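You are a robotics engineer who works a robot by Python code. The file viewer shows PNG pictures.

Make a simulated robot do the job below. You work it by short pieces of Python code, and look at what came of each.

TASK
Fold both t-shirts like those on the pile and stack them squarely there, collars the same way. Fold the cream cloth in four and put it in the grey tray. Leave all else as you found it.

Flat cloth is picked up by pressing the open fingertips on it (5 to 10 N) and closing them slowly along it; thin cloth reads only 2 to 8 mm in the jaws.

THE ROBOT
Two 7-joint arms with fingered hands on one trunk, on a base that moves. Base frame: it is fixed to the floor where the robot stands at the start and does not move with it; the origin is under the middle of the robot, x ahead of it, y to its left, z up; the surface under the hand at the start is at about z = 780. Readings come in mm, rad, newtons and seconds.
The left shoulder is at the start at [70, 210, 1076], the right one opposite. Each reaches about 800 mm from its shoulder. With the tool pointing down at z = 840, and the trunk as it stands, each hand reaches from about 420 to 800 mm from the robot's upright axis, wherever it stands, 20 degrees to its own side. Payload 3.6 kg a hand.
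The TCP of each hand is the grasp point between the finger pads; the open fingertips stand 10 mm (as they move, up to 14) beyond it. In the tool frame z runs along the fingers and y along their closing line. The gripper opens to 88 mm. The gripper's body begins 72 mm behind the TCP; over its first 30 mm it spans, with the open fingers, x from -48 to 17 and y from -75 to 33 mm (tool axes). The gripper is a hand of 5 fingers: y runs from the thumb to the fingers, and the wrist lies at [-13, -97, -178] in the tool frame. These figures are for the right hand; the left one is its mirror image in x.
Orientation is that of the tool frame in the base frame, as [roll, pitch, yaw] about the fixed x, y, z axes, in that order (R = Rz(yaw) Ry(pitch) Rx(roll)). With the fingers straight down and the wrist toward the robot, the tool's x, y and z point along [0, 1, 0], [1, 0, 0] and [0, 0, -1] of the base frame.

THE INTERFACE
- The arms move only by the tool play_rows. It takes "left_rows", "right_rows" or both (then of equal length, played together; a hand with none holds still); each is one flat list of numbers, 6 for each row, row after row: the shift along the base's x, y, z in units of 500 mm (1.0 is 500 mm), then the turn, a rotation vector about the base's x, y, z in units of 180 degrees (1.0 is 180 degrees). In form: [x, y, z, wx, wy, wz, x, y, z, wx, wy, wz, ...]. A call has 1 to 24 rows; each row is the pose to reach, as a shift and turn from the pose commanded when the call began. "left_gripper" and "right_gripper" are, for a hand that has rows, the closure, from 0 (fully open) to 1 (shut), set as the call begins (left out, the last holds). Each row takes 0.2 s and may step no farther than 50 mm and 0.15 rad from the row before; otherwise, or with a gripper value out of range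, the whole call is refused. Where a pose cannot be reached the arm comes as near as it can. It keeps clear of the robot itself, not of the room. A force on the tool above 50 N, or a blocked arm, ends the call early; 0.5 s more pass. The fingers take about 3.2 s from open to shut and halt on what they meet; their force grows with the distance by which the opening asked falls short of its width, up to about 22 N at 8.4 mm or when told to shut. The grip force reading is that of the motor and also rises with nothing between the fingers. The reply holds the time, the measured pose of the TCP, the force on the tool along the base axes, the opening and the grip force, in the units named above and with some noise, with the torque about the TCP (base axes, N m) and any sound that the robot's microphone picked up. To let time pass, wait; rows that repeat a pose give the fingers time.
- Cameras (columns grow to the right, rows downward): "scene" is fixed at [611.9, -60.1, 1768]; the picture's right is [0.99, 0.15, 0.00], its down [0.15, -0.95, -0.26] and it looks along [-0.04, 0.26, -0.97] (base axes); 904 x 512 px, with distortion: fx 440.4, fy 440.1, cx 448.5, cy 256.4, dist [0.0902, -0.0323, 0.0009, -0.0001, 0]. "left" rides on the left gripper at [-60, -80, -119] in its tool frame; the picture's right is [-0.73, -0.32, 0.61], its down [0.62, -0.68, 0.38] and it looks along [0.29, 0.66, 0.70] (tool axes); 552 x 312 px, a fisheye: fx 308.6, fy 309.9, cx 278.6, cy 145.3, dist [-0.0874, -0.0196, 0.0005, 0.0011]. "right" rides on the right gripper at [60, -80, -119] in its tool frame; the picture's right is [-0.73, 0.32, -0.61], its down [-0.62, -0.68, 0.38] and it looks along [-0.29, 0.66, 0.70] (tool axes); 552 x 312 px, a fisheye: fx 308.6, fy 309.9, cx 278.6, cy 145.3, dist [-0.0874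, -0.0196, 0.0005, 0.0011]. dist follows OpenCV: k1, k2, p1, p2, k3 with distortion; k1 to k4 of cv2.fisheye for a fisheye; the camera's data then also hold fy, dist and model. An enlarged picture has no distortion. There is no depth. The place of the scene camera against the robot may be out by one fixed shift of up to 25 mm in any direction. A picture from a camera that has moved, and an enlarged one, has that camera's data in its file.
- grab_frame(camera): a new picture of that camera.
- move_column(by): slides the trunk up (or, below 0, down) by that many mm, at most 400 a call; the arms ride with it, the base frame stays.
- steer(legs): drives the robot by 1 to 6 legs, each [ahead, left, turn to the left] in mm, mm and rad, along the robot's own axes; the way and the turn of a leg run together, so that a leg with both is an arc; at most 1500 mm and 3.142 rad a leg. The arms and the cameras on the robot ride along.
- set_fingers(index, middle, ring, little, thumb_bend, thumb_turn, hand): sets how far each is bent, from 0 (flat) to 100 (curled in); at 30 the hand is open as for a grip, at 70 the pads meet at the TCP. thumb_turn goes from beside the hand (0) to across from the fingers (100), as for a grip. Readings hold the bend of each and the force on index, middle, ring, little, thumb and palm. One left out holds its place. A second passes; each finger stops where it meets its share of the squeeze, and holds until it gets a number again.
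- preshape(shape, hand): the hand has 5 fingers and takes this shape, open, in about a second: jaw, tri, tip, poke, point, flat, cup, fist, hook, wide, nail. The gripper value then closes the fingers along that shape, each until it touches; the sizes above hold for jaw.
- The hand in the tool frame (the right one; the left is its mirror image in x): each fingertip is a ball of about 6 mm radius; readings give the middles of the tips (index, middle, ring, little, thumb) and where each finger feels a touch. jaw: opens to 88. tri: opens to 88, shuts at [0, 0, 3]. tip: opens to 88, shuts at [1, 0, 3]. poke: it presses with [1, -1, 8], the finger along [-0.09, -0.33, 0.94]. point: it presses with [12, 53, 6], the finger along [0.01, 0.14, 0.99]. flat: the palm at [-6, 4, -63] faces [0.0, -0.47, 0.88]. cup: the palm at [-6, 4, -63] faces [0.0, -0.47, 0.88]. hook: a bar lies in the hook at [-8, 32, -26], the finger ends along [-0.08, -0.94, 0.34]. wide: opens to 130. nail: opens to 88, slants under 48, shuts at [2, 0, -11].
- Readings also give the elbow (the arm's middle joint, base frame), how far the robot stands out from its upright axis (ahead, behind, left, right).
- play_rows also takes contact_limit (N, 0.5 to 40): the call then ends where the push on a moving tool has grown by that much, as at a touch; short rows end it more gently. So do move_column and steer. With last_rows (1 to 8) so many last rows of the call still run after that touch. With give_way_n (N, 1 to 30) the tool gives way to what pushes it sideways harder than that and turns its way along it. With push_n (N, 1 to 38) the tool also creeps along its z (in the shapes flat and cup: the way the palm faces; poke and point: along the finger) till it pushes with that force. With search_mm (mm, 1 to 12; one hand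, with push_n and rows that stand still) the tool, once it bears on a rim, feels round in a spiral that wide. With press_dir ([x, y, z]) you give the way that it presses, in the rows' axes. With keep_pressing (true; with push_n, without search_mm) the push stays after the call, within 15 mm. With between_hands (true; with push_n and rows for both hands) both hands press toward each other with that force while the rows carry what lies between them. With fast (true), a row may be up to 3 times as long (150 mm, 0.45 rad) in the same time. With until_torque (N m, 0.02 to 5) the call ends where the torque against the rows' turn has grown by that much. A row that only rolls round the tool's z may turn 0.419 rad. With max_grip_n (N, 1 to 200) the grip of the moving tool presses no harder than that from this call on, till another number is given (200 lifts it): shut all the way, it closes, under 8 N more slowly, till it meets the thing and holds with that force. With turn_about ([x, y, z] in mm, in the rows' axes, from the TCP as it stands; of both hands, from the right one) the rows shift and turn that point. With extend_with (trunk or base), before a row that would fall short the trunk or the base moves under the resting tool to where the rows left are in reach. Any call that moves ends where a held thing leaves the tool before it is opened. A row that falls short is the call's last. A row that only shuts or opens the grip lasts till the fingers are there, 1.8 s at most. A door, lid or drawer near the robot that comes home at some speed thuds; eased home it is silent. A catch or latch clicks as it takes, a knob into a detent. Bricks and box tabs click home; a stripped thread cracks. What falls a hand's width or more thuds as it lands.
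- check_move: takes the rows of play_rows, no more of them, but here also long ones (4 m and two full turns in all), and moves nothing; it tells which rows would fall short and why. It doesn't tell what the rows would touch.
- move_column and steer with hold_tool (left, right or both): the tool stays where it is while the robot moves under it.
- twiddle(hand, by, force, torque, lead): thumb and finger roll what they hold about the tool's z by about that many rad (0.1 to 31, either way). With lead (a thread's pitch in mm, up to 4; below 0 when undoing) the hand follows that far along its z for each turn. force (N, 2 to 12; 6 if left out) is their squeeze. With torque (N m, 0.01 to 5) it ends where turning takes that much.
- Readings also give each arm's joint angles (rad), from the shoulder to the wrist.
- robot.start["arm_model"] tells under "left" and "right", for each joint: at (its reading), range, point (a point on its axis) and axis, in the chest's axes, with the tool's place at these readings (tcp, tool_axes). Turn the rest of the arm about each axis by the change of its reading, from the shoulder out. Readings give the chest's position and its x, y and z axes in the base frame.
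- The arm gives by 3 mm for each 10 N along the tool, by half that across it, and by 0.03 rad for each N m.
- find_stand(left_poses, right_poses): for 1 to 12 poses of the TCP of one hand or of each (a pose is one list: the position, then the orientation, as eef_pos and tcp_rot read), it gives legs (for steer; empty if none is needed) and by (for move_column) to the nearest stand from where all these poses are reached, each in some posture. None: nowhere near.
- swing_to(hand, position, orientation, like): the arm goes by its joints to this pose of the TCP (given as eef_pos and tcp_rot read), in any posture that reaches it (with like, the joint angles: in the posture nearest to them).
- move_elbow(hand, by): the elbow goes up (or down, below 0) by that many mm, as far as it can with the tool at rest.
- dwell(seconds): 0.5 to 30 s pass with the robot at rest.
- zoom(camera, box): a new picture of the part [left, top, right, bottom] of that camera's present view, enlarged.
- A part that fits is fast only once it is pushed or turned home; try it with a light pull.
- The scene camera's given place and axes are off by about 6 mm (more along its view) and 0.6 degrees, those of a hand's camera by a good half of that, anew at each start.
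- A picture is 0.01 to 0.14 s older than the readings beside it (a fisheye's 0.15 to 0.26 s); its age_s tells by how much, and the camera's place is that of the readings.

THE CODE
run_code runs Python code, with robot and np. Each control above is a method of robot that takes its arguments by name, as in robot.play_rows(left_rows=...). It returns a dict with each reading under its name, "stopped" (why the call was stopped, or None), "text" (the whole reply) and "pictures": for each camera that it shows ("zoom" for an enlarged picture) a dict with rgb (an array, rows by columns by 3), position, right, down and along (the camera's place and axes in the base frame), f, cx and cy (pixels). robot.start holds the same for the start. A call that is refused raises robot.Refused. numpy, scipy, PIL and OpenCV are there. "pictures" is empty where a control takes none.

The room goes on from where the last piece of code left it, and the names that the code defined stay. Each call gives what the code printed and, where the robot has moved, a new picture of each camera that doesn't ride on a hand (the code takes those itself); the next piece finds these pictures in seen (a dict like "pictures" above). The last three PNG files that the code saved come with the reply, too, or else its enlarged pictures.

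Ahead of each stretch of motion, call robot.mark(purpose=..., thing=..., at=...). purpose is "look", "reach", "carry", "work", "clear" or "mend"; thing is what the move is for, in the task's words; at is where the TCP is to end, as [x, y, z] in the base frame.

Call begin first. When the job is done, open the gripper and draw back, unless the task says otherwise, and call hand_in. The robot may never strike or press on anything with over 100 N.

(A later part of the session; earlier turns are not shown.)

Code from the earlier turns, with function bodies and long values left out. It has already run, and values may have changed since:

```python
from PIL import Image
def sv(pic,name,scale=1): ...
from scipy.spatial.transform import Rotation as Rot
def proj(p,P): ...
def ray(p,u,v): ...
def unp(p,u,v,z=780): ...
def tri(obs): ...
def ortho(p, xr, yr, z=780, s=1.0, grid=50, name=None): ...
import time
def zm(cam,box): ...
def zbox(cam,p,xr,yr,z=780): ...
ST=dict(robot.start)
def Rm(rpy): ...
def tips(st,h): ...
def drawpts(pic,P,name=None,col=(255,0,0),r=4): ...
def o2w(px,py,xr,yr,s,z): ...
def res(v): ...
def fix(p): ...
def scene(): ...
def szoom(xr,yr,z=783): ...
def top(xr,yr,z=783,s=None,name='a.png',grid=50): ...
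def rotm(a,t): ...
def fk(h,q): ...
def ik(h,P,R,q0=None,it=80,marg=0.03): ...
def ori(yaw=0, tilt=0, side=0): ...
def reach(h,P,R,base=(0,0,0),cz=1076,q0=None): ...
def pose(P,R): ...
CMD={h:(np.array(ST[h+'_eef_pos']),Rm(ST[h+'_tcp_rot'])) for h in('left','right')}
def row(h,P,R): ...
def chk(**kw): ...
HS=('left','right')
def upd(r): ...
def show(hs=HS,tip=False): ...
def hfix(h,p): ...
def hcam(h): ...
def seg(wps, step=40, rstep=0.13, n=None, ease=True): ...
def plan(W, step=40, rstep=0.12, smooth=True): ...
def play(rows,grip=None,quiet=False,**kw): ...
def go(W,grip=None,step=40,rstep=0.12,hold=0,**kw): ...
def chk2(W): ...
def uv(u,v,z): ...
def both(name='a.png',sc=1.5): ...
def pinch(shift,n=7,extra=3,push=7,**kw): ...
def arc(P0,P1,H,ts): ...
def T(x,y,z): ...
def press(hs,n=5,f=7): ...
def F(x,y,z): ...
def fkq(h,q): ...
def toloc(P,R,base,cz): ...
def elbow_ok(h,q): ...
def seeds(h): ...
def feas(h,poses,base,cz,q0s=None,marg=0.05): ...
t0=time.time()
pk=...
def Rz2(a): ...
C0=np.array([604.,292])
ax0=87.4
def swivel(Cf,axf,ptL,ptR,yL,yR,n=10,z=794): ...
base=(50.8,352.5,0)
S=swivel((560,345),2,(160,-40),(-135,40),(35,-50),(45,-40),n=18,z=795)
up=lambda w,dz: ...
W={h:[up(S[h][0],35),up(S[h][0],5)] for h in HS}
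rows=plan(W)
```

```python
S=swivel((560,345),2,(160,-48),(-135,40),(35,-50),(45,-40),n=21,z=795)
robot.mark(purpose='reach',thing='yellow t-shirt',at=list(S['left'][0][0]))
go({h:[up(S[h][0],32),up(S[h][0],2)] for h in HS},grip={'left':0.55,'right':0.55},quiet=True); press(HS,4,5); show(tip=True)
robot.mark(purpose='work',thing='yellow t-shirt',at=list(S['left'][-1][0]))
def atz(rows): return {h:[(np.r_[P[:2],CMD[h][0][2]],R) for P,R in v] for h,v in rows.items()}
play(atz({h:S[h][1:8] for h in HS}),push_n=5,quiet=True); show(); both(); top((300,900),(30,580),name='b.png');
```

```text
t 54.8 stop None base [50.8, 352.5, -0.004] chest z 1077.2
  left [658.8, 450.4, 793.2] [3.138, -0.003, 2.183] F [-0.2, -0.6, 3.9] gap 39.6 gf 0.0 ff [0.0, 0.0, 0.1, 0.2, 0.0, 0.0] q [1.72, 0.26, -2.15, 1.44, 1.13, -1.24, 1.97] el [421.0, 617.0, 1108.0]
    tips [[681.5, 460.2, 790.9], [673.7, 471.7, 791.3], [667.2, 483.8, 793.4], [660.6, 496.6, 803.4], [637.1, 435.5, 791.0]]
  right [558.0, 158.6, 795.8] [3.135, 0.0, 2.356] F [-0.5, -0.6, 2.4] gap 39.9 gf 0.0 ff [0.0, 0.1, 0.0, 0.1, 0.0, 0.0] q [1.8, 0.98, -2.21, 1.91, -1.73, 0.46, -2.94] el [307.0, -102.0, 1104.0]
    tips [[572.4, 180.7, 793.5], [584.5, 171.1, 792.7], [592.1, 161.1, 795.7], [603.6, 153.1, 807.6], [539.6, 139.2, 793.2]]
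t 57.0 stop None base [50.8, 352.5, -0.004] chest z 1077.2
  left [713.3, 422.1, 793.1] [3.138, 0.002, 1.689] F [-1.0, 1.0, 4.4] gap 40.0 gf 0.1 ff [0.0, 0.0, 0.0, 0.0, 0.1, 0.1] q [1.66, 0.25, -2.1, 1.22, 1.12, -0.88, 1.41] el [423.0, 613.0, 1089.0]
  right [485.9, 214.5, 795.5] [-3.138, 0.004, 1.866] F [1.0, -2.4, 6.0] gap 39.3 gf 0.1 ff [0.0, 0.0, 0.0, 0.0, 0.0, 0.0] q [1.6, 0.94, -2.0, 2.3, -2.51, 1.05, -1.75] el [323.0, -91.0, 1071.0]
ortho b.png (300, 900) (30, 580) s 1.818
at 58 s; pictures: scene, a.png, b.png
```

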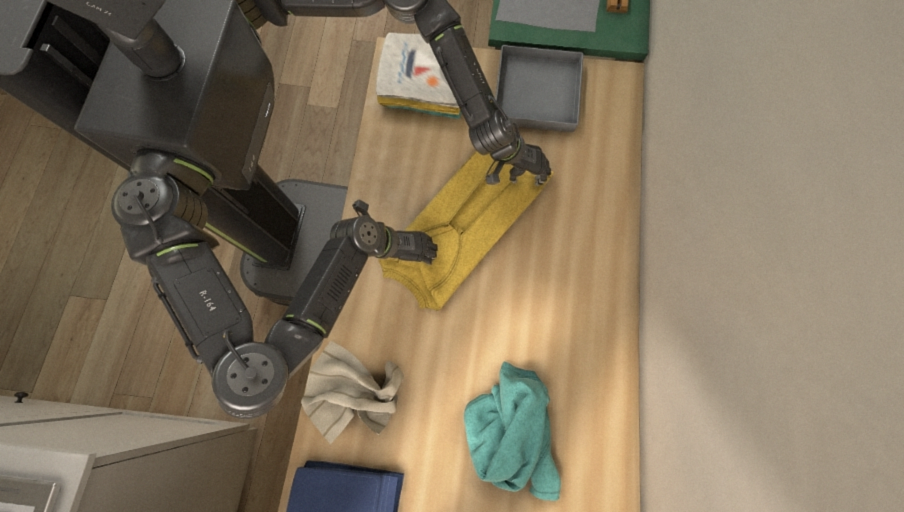

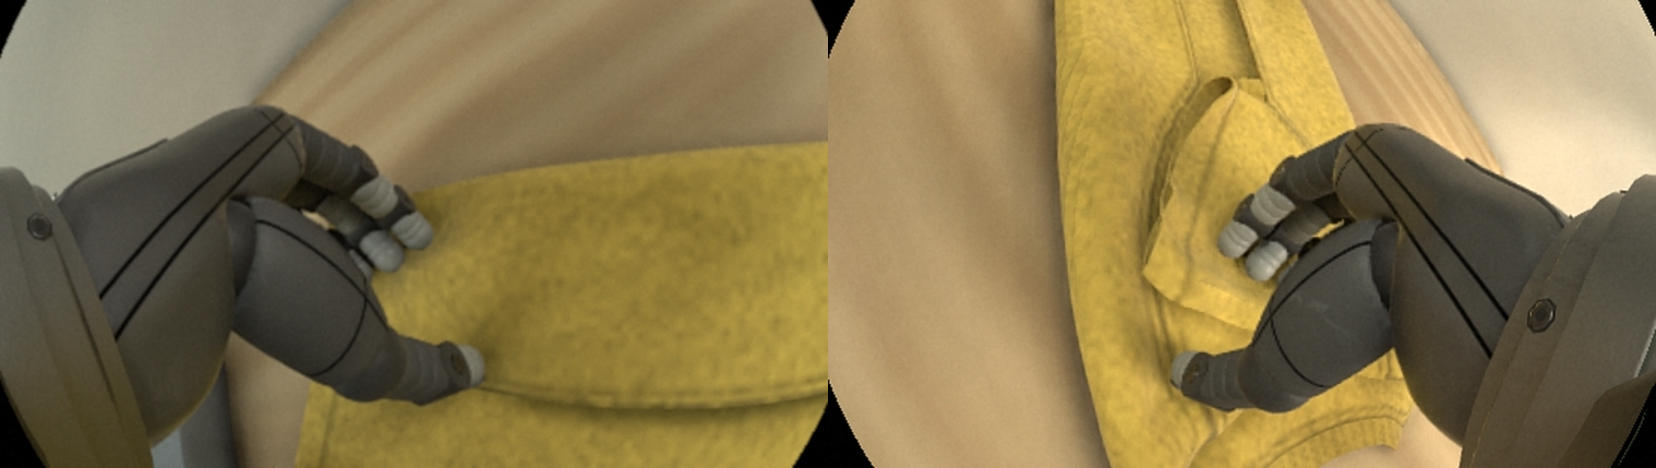

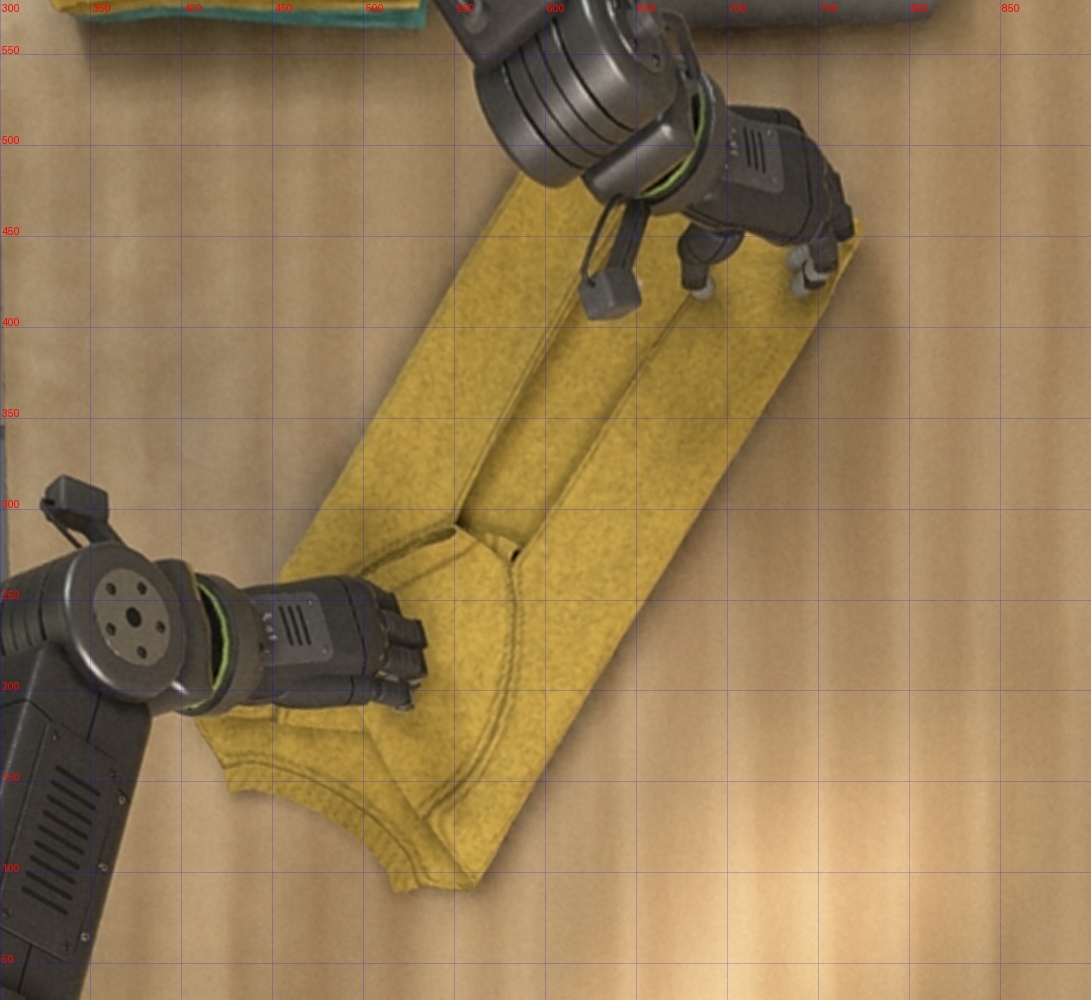

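```python
rows=atz({h:S[h][8:] for h in HS}); chk2(rows)
r=play(rows,push_n=5); show(); top((300,900),(30,580),name='b.png');
```

```text
every row is in reach
  >> ["left joints allow a turn about the tool's z of: [0.0, -1.222]", "right joints allow a turn about the tool's z of: [0.349, -2.618]"]
t 61.6 stop None base [50.8, 352.5, -0.004] chest z 1077.2
  left [723.0, 303.1, 793.1] [3.14, -0.002, 0.7] F [0.1, 1.4, 6.2] gap 39.1 gf 0.1 ff [0.1, 0.0, 0.0, 0.0, 0.0, 0.0] q [1.41, 0.01, -1.66, 0.65, 1.73, -0.76, -0.32] el [422.0, 535.0, 1025.0]
  right [422.9, 380.7, 795.4] [3.136, -0.004, 0.867] F [-0.4, -2.1, 4.8] gap 39.5 gf 0.0 ff [0.1, 0.0, 0.1, 0.0, 0.1, 0.0] q [1.94, -0.2, -2.17, 1.97, -1.71, 1.44, -0.32] el [402.0, 224.0, 1167.0]
ortho b.png (300, 900) (30, 580) s 1.818
at 62 s; pictures: scene, b.png
```

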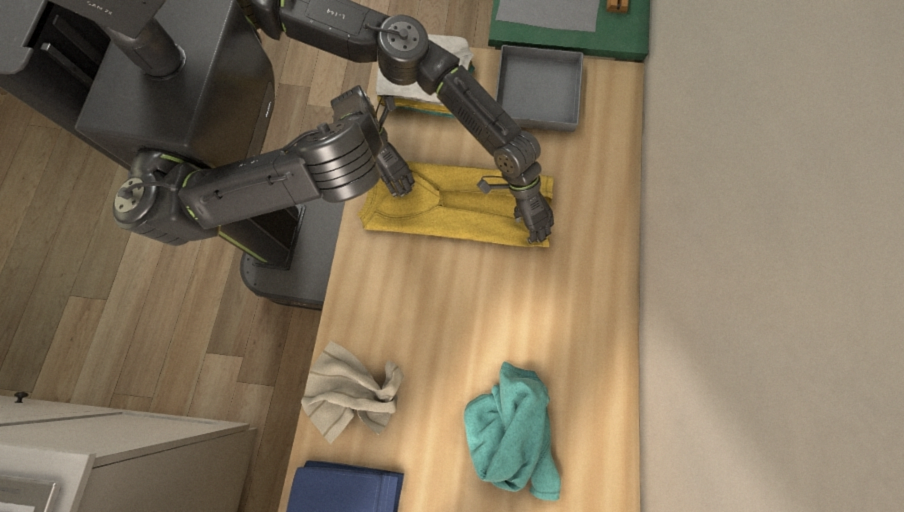

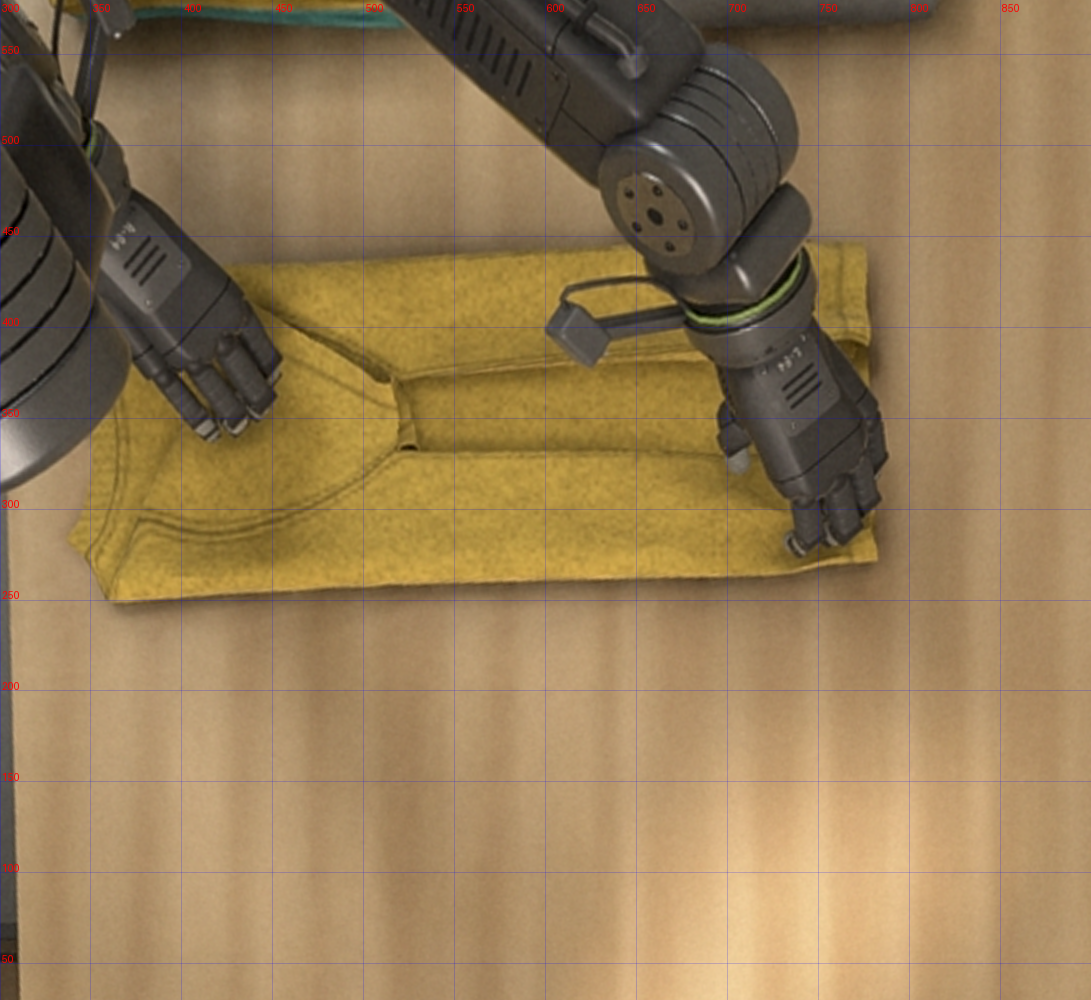

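```python
def spheres(h,P,R):
    s=1 if h=='right' else -1
    L=[([60,-80,-119],18),([45,-85,-135],14),([-13,0,-5],25),([-15,20,-45],38),([-15,-20,-85],45),([-13,-60,-130],45),([-13,-97,-178],55)]
    return [(P+R@np.array([c[0]*s,c[1],c[2]]),r) for c,r in L]
def clear(rows):
    n=len(next(iter(rows.values()))); o=[]
    for i in range(n):
        A=spheres('left',*(rows['left'][i] if 'left' in rows else CMD['left'])); B=spheres('right',*(rows['right'][i] if 'right' in rows else CMD['right']))
        o.append(min(np.linalg.norm(a-b)-ra-rb for a,ra in A for b,rb in B))
    return round(min(o),1),int(np.argmin(o))
def chkd(rows):
    n=len(next(iter(rows.values()))); ix=np.unique(np.linspace(0,n-1,min(n,24)).round().astype(int))
    chk2({h:[v[i] for i in ix] for h,v in rows.items()}); print('rows',n,'clear',clear(rows))
RL,RR=ori(2.5-10),ori(2.5+10)
A=np.array
W={'left':[(CMD['left'][0]+[0,3,25],CMD['left'][1]),(A([735,400,835.]),ori(-20)),(A([748,428,820.]),RL),(A([750,428,796.]),RL)],
   'right':[(CMD['right'][0]+[3,-3,25],CMD['right'][1]),(A([560,270,850.]),ori(-5)),(A([745,284,825.]),RR),(A([756,287,796.]),RR)]}
rows=plan(W); chkd(rows)
fl=arc([736,428,793],[420,414,806],135,np.linspace(0,1,13)); fr_=arc([742,287,793],[426,273,806],135,np.linspace(0,1,13))
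chk2({'left':W['left']+[(p,RL) for p in fl],'right':W['right']+[(p,RR) for p in fr_]})
```

```text
every row is in reach
rows 12 clear (np.float64(14.7), 11)
every row is in reach
at 62 s; pictures: scene
```

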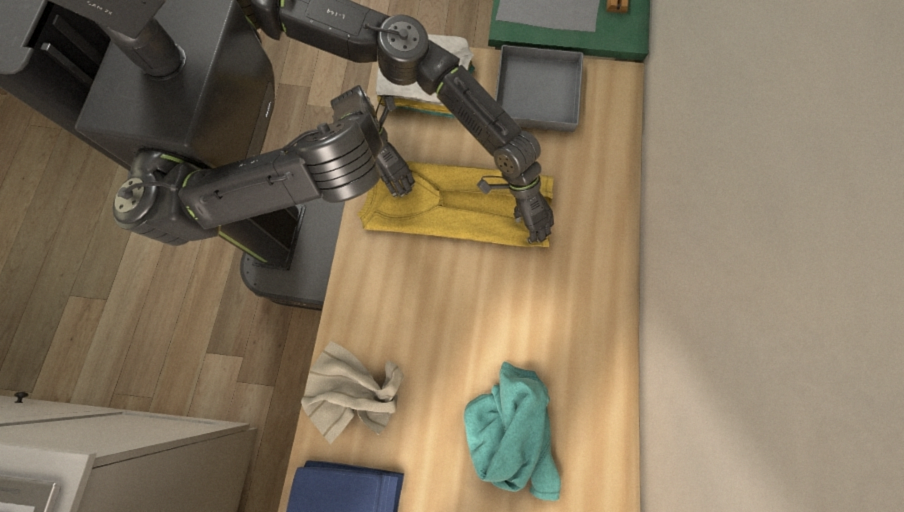

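```python
robot.mark(purpose='reach',thing='yellow t-shirt',at=[750,428,794])
play(rows,grip={'left':0.58,'right':0.58},quiet=True); show(tip=True); both(); top((300,900),(200,520),name='b.png');
```

```text
STOPPED stopped in row 3 (right hand): the held thing left the tool; the commanded pose is now the measured one
t 62.7 stop stopped in row 3 (right hand): the held thing left the tool; the commanded pose is now the measured one base [50.8, 352.4, -0.004] chest z 1076.9
  left [724.6, 332.6, 826.0] [-3.135, 0.002, 0.869] F [-0.6, -0.4, 0.2] gap 36.5 gf 0.2 ff [0.0, 0.1, 0.0, 0.0, 0.0, 0.1] q [1.52, 0.15, -1.75, 0.9, 1.61, -0.75, 0.06] el [426.0, 578.0, 1056.0]
    tips [[739.9, 313.4, 822.6], [749.2, 324.2, 822.4], [758.2, 334.2, 825.1], [767.6, 342.3, 835.4], [705.8, 348.6, 824.3]]
  right [455.4, 344.2, 836.2] [-3.136, -0.002, 1.08] F [-0.6, -0.7, 0.0] gap 36.8 gf 0.1 ff [0.1, 0.1, 0.0, 0.0, 0.0, 0.1] q [2.09, -0.0, -2.2, 2.12, -1.81, 1.31, -0.56] el [394.0, 165.0, 1214.0]
    tips [[478.4, 337.4, 833.0], [472.5, 325.4, 832.1], [466.0, 312.1, 836.5], [461.9, 300.4, 845.3], [433.8, 355.6, 834.4]]
ortho b.png (300, 900) (200, 520) s 1.833
at 63 s; pictures: scene, a.png, b.png
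```

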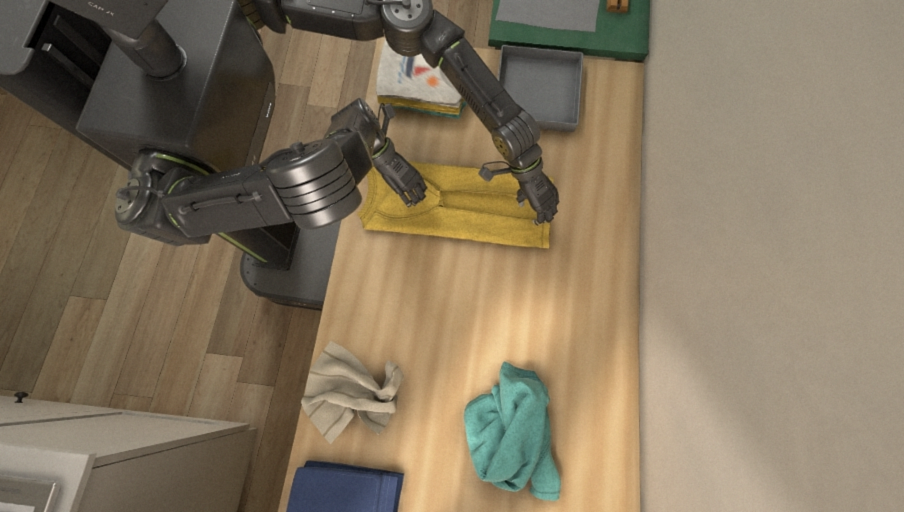

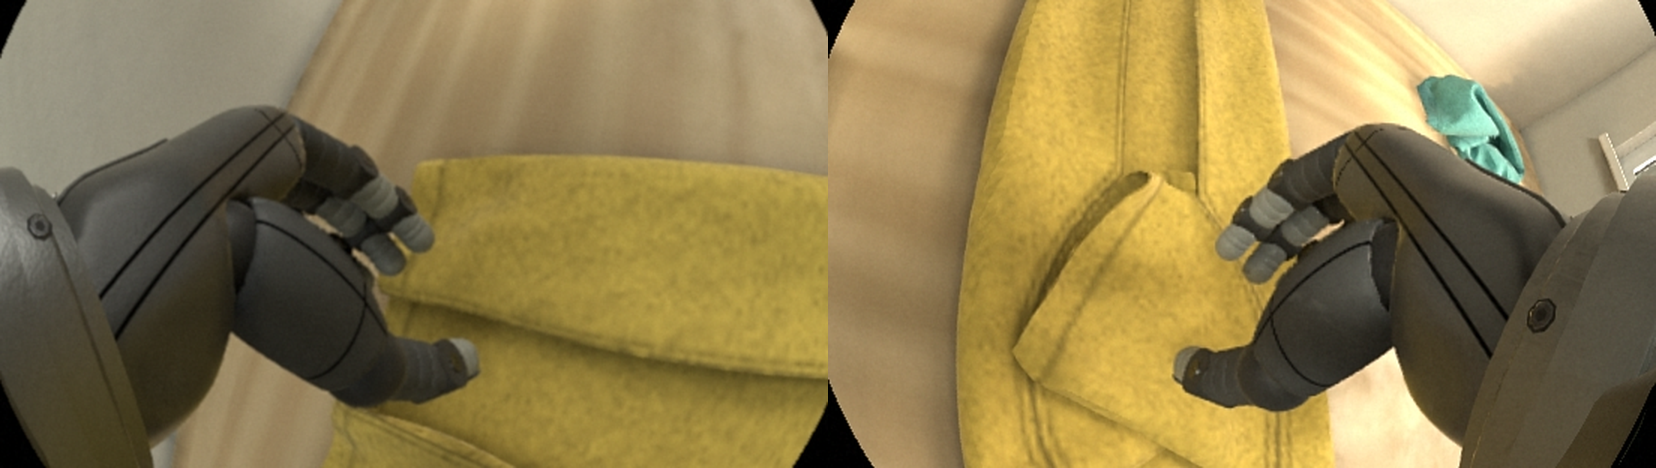

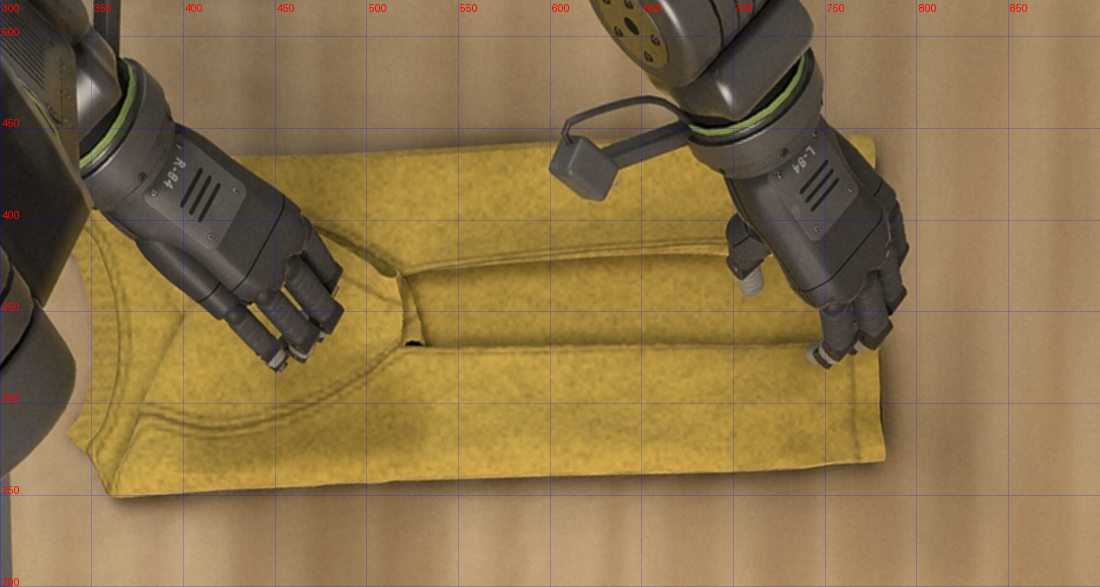

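```python
W={'left':[(A([735,400,835.]),ori(-20)),(A([748,428,820.]),RL),(A([750,428,796.]),RL)],
   'right':[(A([570,275,850.]),ori(-5)),(A([745,284,825.]),RR),(A([756,285,796.]),RR)]}
rows=plan(W); print(clear(rows))
play(rows,quiet=True); press(HS,5,7); show(tip=True); both(); top((300,900),(200,520),name='b.png');
```

```text
(np.float64(16.7), 8)
t 67.0 stop None base [50.8, 352.5, -0.004] chest z 1078.3
  left [750.1, 427.4, 792.8] [3.14, 0.005, 1.443] F [-0.1, -0.4, 7.0] gap 35.8 gf 0.0 ff [0.0, 0.0, 0.1, 0.0, 0.0, 0.0] q [1.54, 0.25, -1.94, 0.98, 1.26, -0.74, 0.86] el [423.0, 611.0, 1060.0]
    tips [[773.4, 419.6, 789.6], [775.3, 433.7, 789.4], [777.4, 447.0, 792.0], [780.9, 459.0, 802.3], [725.2, 430.7, 790.0]]
  right [756.4, 284.5, 794.6] [3.138, 0.0, 1.789] F [0.0, -0.4, 6.5] gap 34.6 gf 0.0 ff [0.0, 0.0, 0.1, 0.1, 0.0, 0.0] q [1.59, 0.18, -2.08, 0.9, -1.65, 0.63, -2.44] el [426.0, 109.0, 1071.0]
    tips [[779.0, 294.0, 790.4], [781.6, 279.8, 791.9], [785.4, 267.1, 795.2], [789.8, 255.4, 804.0], [732.3, 279.4, 791.3]]
ortho b.png (300, 900) (200, 520) s 1.833
at 67 s; pictures: scene, a.png, b.png
```

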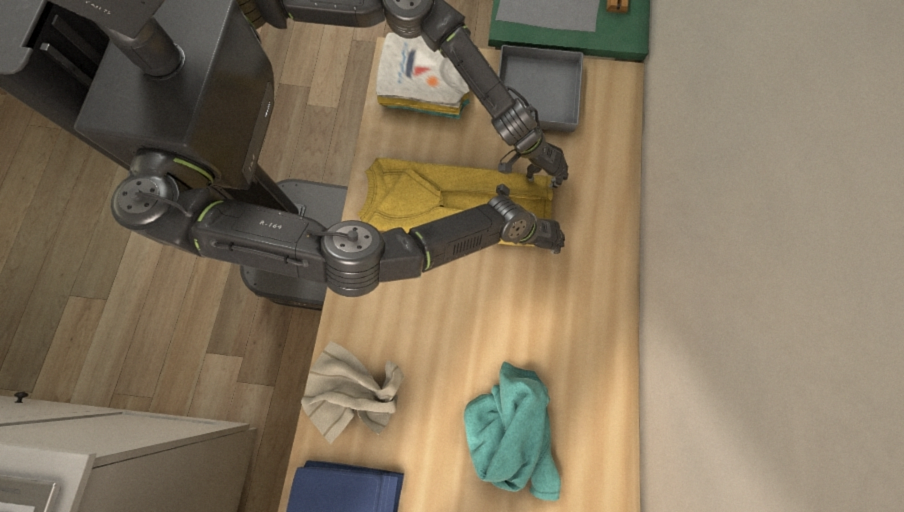

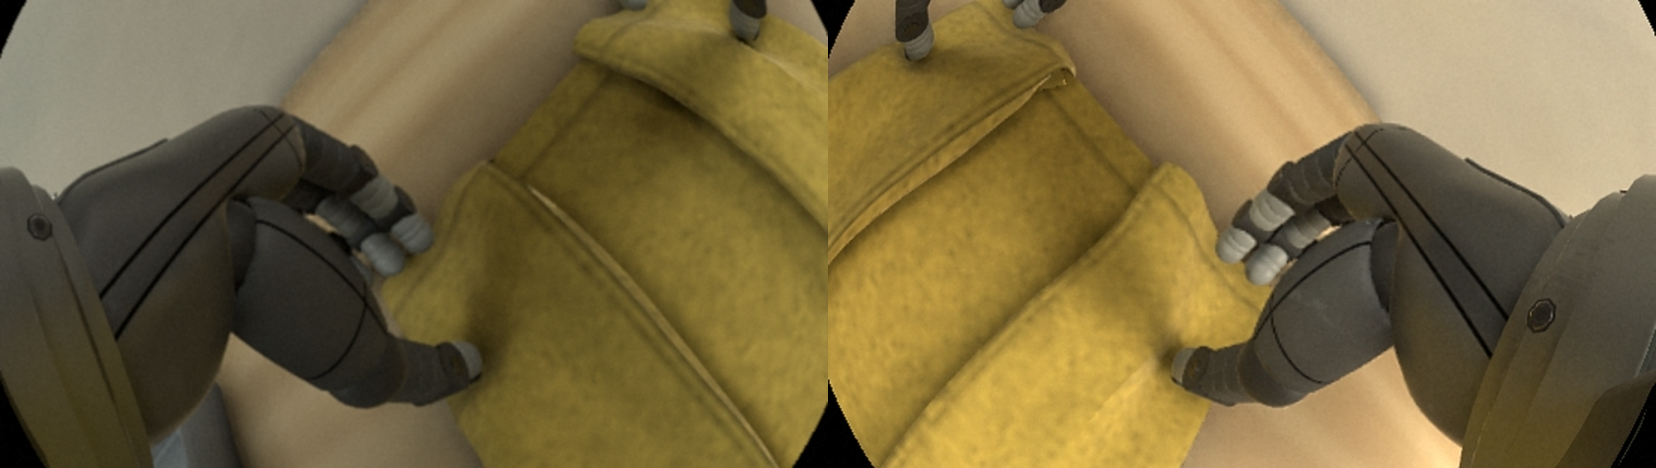

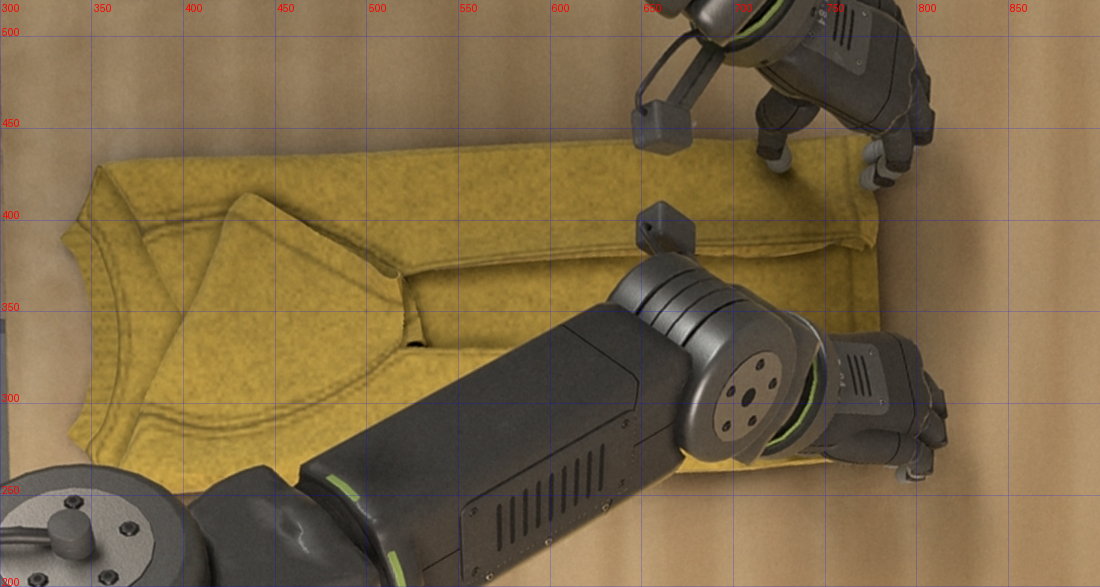

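```python
robot.mark(purpose='work',thing='yellow t-shirt',at=[425,414,806])
pinch({h:-15*CMD[h][1][:,1]*[1,1,0] for h in HS},n=5,push=8); show(); both('a.png')
ts=np.linspace(0,1,21)[1:]
PL0,PR0=CMD['left'][0].copy(),CMD['right'][0].copy()
def mirror(P,d): return P+np.r_[-d*np.cos(np.radians(2.5)),-d*np.sin(np.radians(2.5)),0]
PL1=mirror(PL0,316); PR1=mirror(PR0,316); PL1[2]=PR1[2]=806; print(PL1,PR1)
rows={'left':[(p,RL) for p in arc(PL0,PL1,128,ts)],'right':[(p,RR) for p in arc(PR0,PR1,128,ts)]}
play({h:v[:7] for h,v in rows.items()},quiet=True); show(); both('b.png')
```

```text
t 69.2 stop None base [50.7, 352.5, -0.004] chest z 1078.2
  left [735.0, 428.9, 793.5] [3.138, 0.005, 1.443] F [0.9, -1.4, 9.8] gap 0.0 gf 22.1 ff [0.0, 0.0, 0.0, 0.0, 0.0, 0.0] q [1.56, 0.3, -1.96, 1.1, 1.2, -0.76, 0.96] el [420.0, 626.0, 1065.0]
  right [741.1, 281.9, 795.0] [3.138, 0.0, 1.789] F [0.5, 0.0, 7.5] gap 0.0 gf 21.9 ff [0.1, 0.0, 0.1, 0.0, 0.0, 0.1] q [1.63, 0.23, -2.12, 1.03, -1.73, 0.62, -2.32] el [424.0, 94.0, 1082.0]
[419.301 415.116 806.   ] [425.401 268.116 806.   ]
t 72.8 stop None base [50.8, 352.5, -0.004] chest z 1076.2
  left [648.5, 425.1, 905.9] [-3.136, -0.009, 1.435] F [0.3, 0.1, 0.0] gap 0.0 gf 22.1 ff [0.0, 0.0, 0.1, 0.0, 0.0, 0.0] q [1.84, 0.52, -1.91, 1.66, 1.18, -1.04, 1.18] el [392.0, 688.0, 1142.0]
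  right [654.9, 277.6, 908.0] [-3.14, 0.0, 1.789] F [-0.3, 0.1, -0.6] gap 0.0 gf 21.7 ff [0.0, 0.0, 0.0, 0.0, 0.0, 0.1] q [1.98, 0.47, -2.1, 1.63, -1.82, 0.84, -2.03] el [387.0, 25.0, 1175.0]
at 73 s; pictures: scene, a.png, b.png
```

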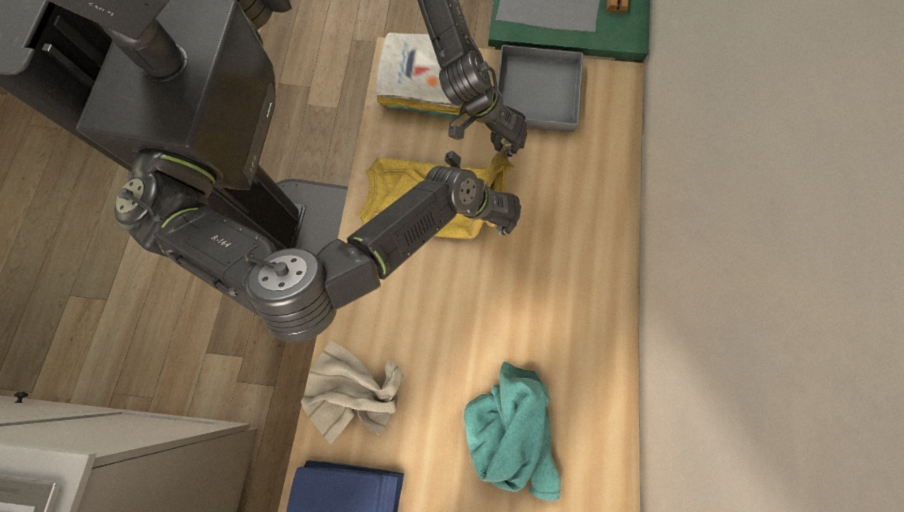

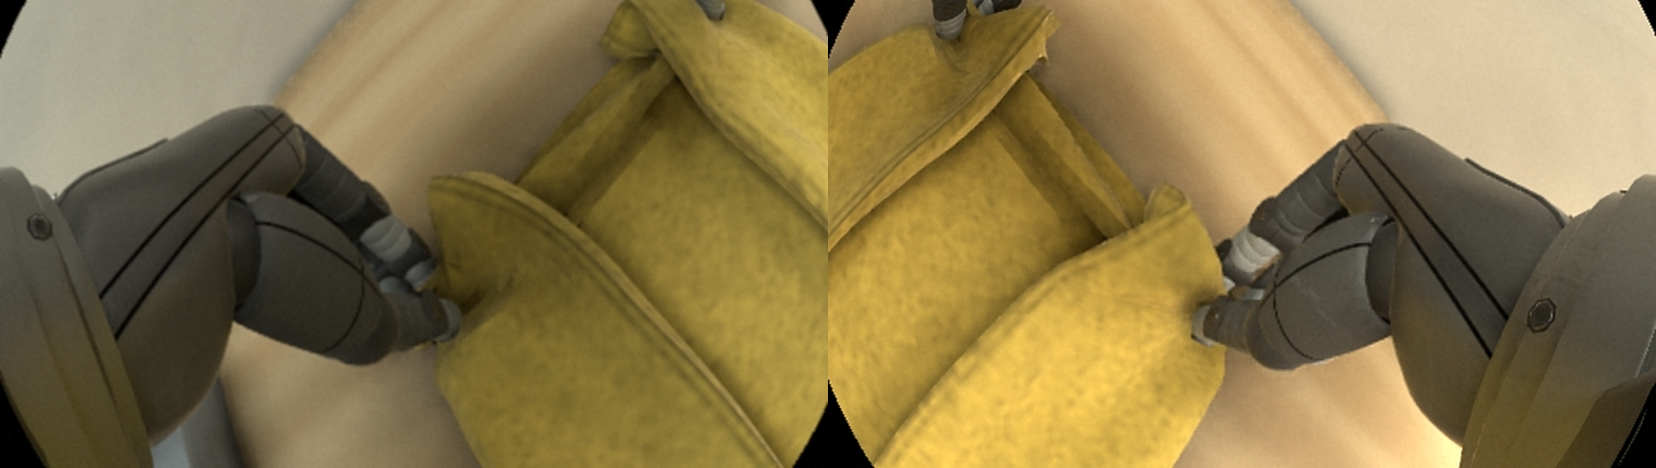

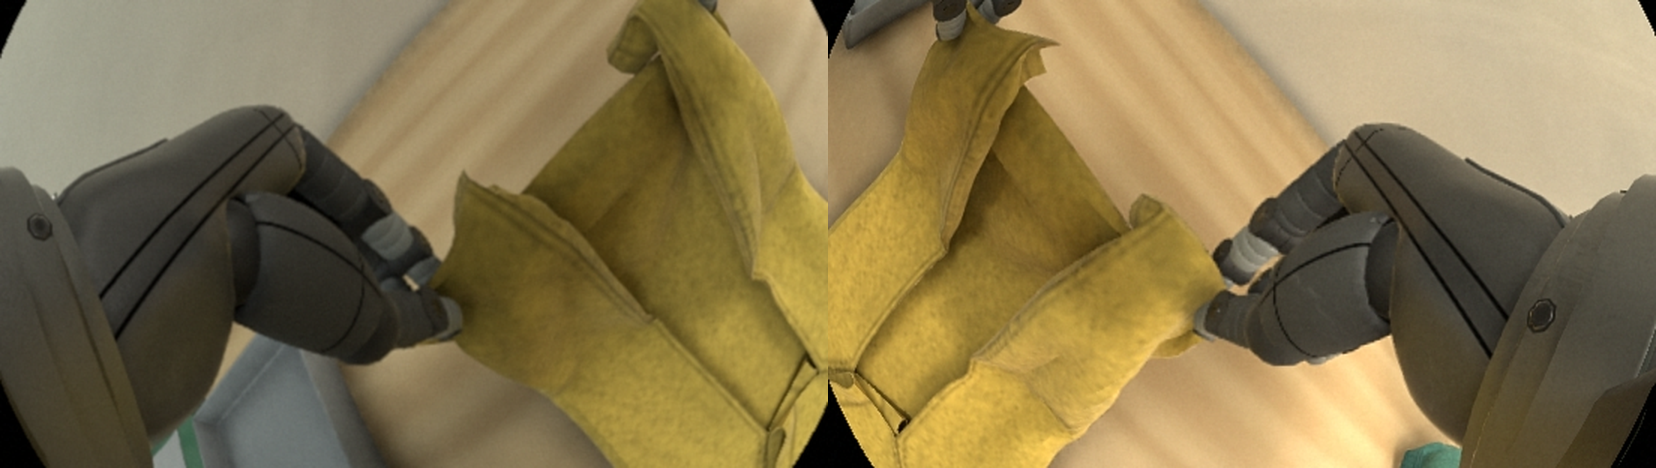

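```python
rest={h:v[7:] for h,v in rows.items()}; chkd(rest)
play(rest); show(); both('a.png'); top((300,700),(200,500),name='b.png');
```

```text
every row is in reach
rows 13 clear (np.float64(20.7), 12)
  >> ["left joints allow a turn about the tool's z of: [1.047, -1.047]", "right joints allow a turn about the tool's z of: [4.887, -0.873]"]
t 76.5 stop None base [50.8, 352.5, -0.004] chest z 1077.5
  left [417.9, 415.0, 807.3] [-3.142, 0.005, 1.443] F [0.4, 0.1, 3.1] gap 0.0 gf 21.8 ff [0.0, 0.1, 0.0, 0.1, 0.1, 0.0] q [1.85, 0.47, -2.23, 2.47, 0.66, -1.32, 2.12] el [397.0, 679.0, 1138.0]
  right [425.1, 267.6, 807.1] [3.14, 0.0, 1.789] F [0.5, -0.2, 3.1] gap 0.0 gf 21.5 ff [0.0, 0.0, 0.0, 0.0, 0.0, 0.0] q [1.86, 0.59, -2.27, 2.48, -2.55, 1.22, -1.18] el [381.0, -11.0, 1136.0]
ortho b.png (300, 700) (200, 500) s 2.75
at 77 s; pictures: scene, a.png, b.png
```

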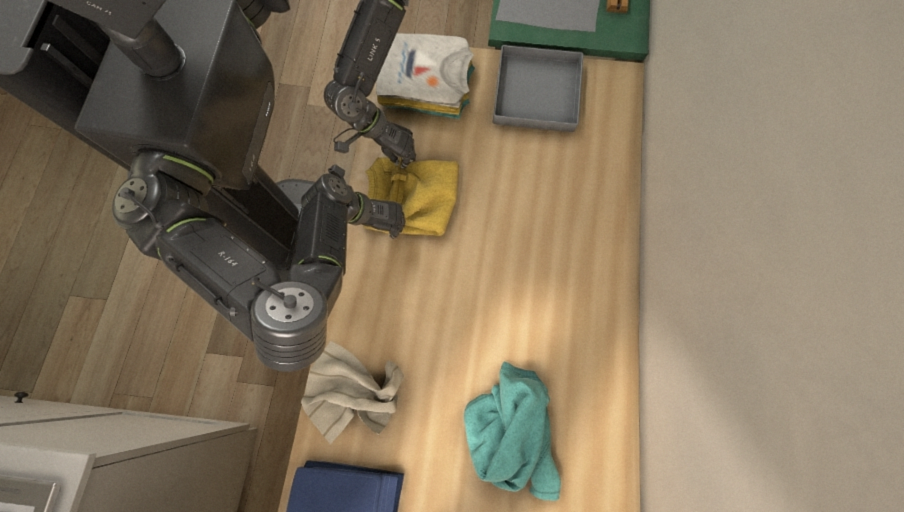

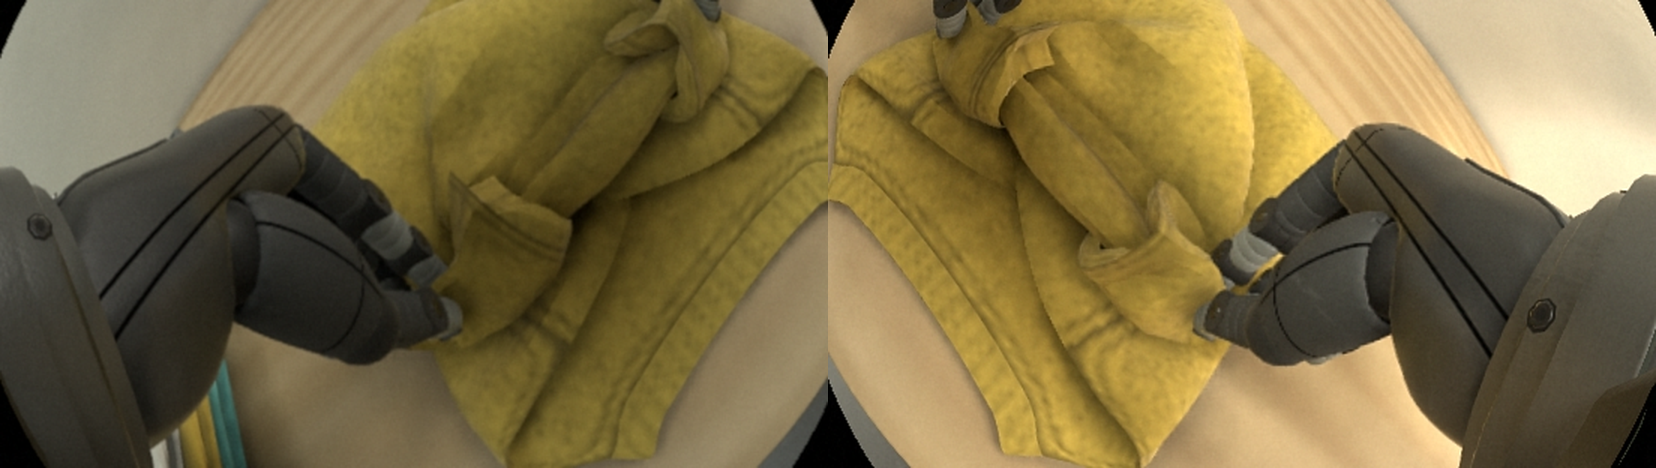

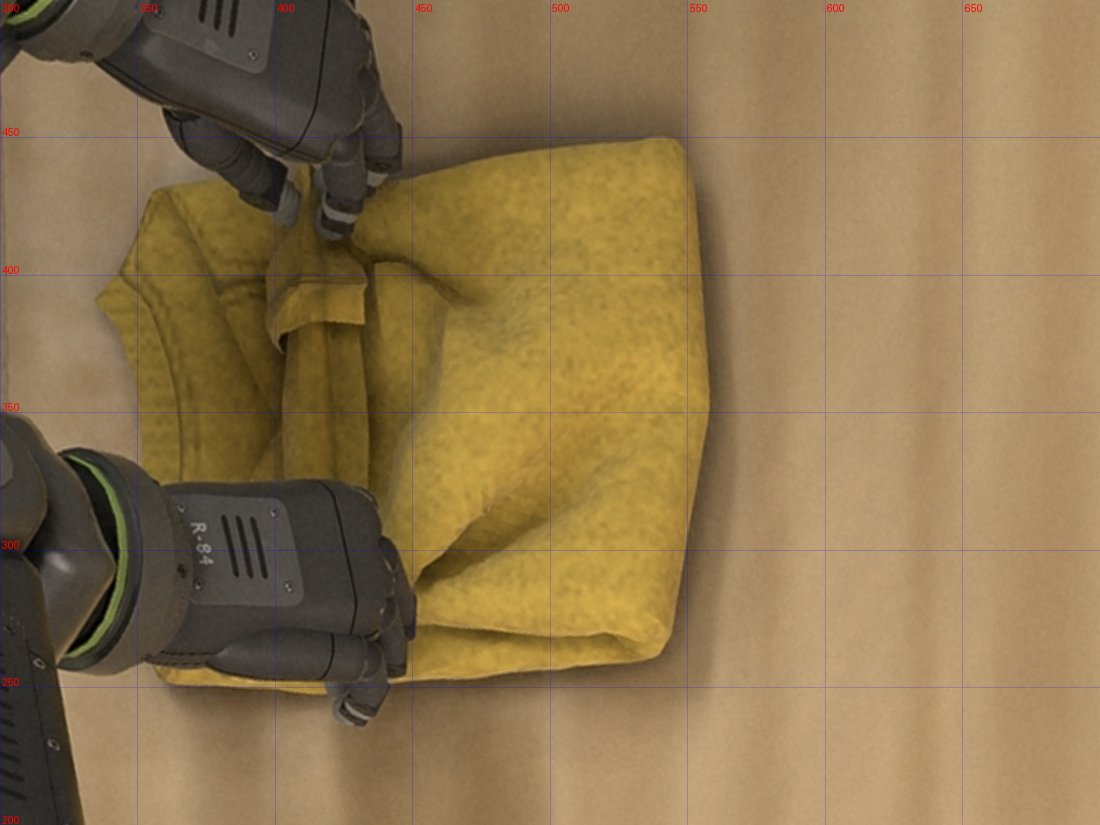

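```python
robot.mark(purpose='clear',thing='yellow t-shirt',at=[450,415,835])
r=upd(robot.steer(legs=[[-120,0,0]],hold_tool='both')); show()
pl,pr=CMD['left'][0],CMD['right'][0]
RLt,RRt=ori(-7.5,-8),ori(12.5,-8)
rows={'left':[(pl+[0,0,z],RL) for z in(0,0,2,6)],'right':[(pr+[0,0,z],RR) for z in(0,0,2,6)]}
play(rows,grip={'left':0.62,'right':0.62},quiet=True)
go({'left':[(pl+[3,0,28],RL),(pl+[30,0,42],RLt)],'right':[(pr+[3,0,28],RR),(pr+[30,0,42],RRt)]},step=25,quiet=True)
show(); both('a.png'); top((300,700),(200,500),name='b.png');
```

```text
t 80.0 stop None base [-68.6, 349.1, 0.004] chest z 1076.3
  left [417.9, 416.1, 807.1] [-3.14, 0.005, 1.445] F [-1.2, -0.2, 2.0] gap 0.0 gf 22.1 ff [0.0, 0.0, 0.0, 0.1, 0.1, 0.0] q [1.88, 0.48, -2.23, 2.07, 0.8, -1.0, 1.81] el [273.0, 682.0, 1145.0]
  right [424.7, 268.9, 806.9] [-3.142, 0.0, 1.791] F [-0.5, 0.1, 2.1] gap 0.0 gf 21.7 ff [0.0, 0.0, 0.0, 0.1, 0.1, 0.0] q [1.9, 0.55, -2.27, 2.07, -2.36, 0.9, -1.46] el [264.0, -0.0, 1147.0]
STOPPED stopped in row 3 (right hand): the held thing left the tool; the commanded pose is now the measured one
t 83.5 stop stopped in row 3 (right hand): the held thing left the tool; the commanded pose is now the measured one base [-68.5, 349.1, 0.004] chest z 1077.0
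  left [447.6, 416.6, 849.4] [-3.006, -0.009, 1.439] F [-0.2, -0.7, 0.0] gap 34.5 gf 0.0 ff [0.0, 0.0, 0.0, 0.1, 0.0, 0.1] q [1.92, 0.48, -2.12, 1.89, 1.2, -0.98, 1.43] el [269.0, 682.0, 1161.0]
  right [454.2, 269.0, 848.7] [-3.0, 0.002, 1.787] F [-0.2, -1.2, 0.6] gap 30.2 gf 0.0 ff [0.1, 0.0, 0.0, 0.0, 0.0, 0.1] q [1.96, 0.52, -2.18, 1.88, -1.9, 0.88, -1.85] el [263.0, 8.0, 1167.0]
ortho b.png (300, 700) (200, 500) s 2.75
at 84 s; pictures: scene, a.png, b.png
```

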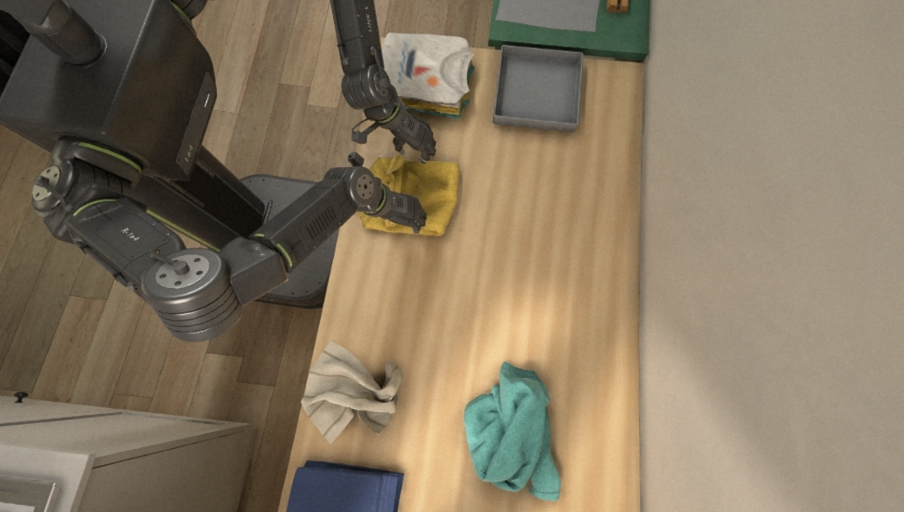

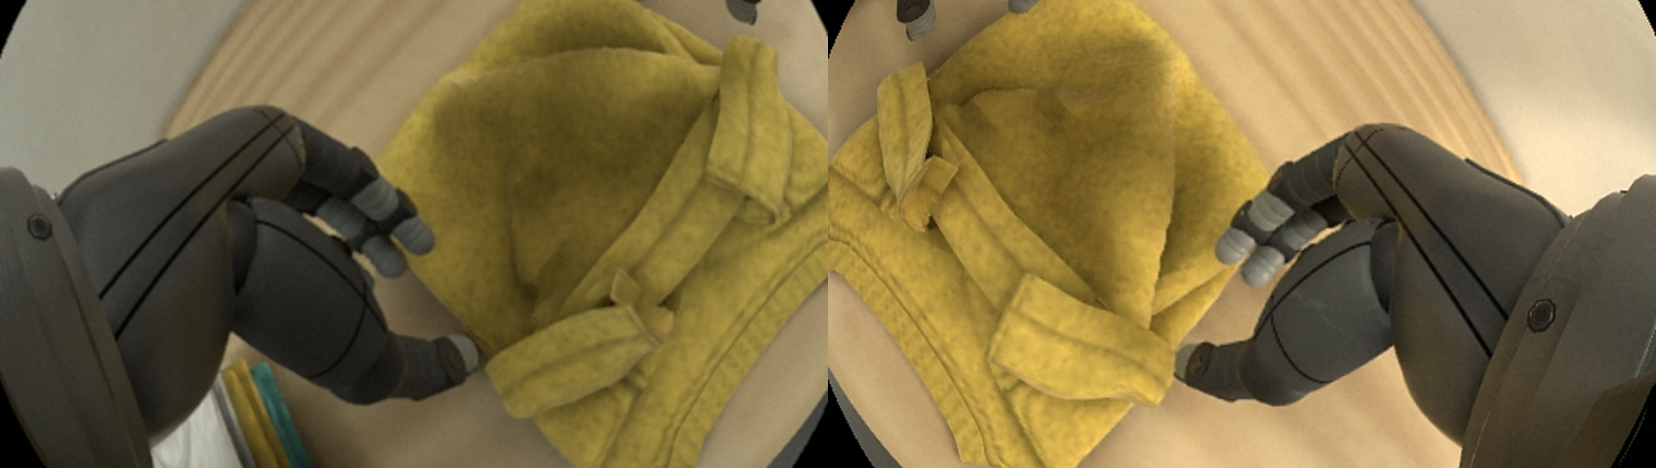

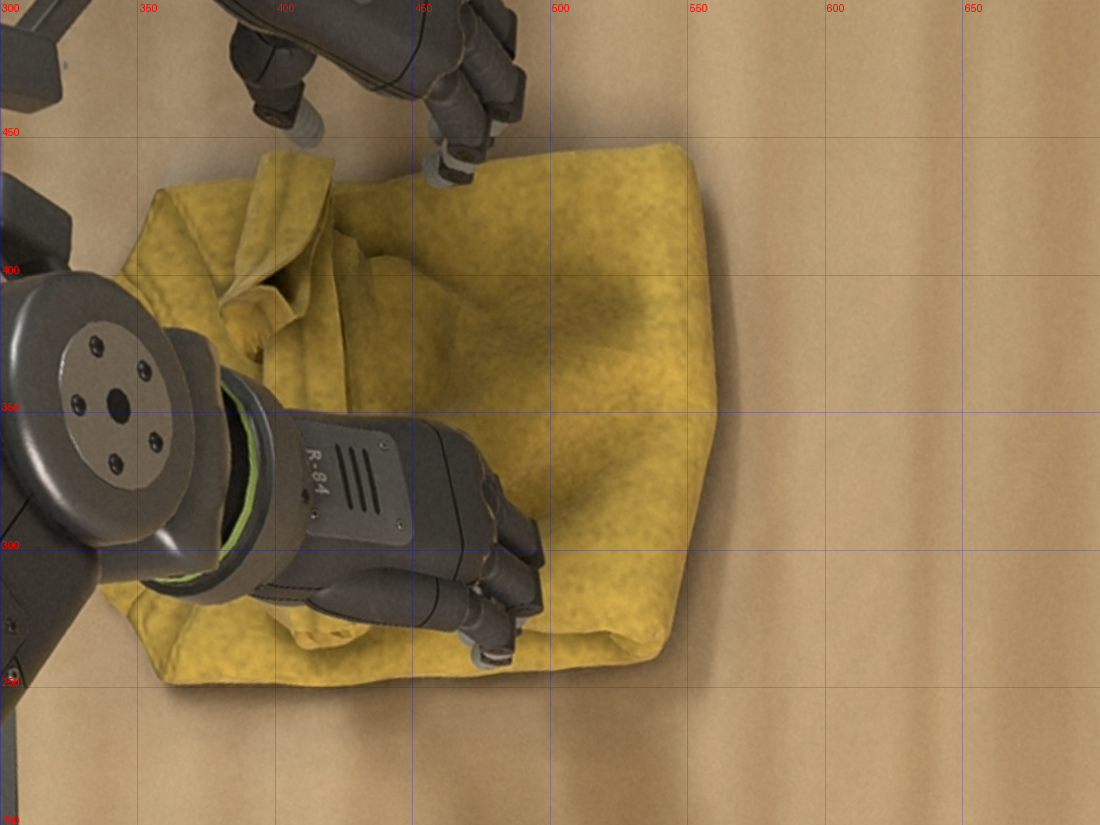

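```python
zl=hfix('left',zm('left',[250,0,552,312])); zr=hfix('right',zm('right',[0,0,302,312]))
a=ortho(zl,(330,580),(230,470),805,3,20); b=ortho(zr,(330,580),(230,470),805,3,20)
Wm=Image.new('RGB',(1500,720)); Wm.paste(a,(0,0)); Wm.paste(b,(750,0)); Wm.save('a.png')
sv(zl,'b.png',1.6); sv(zr,'c.png',1.6)
```

```text
at 84 s; pictures: a.png, b.png, c.png
```

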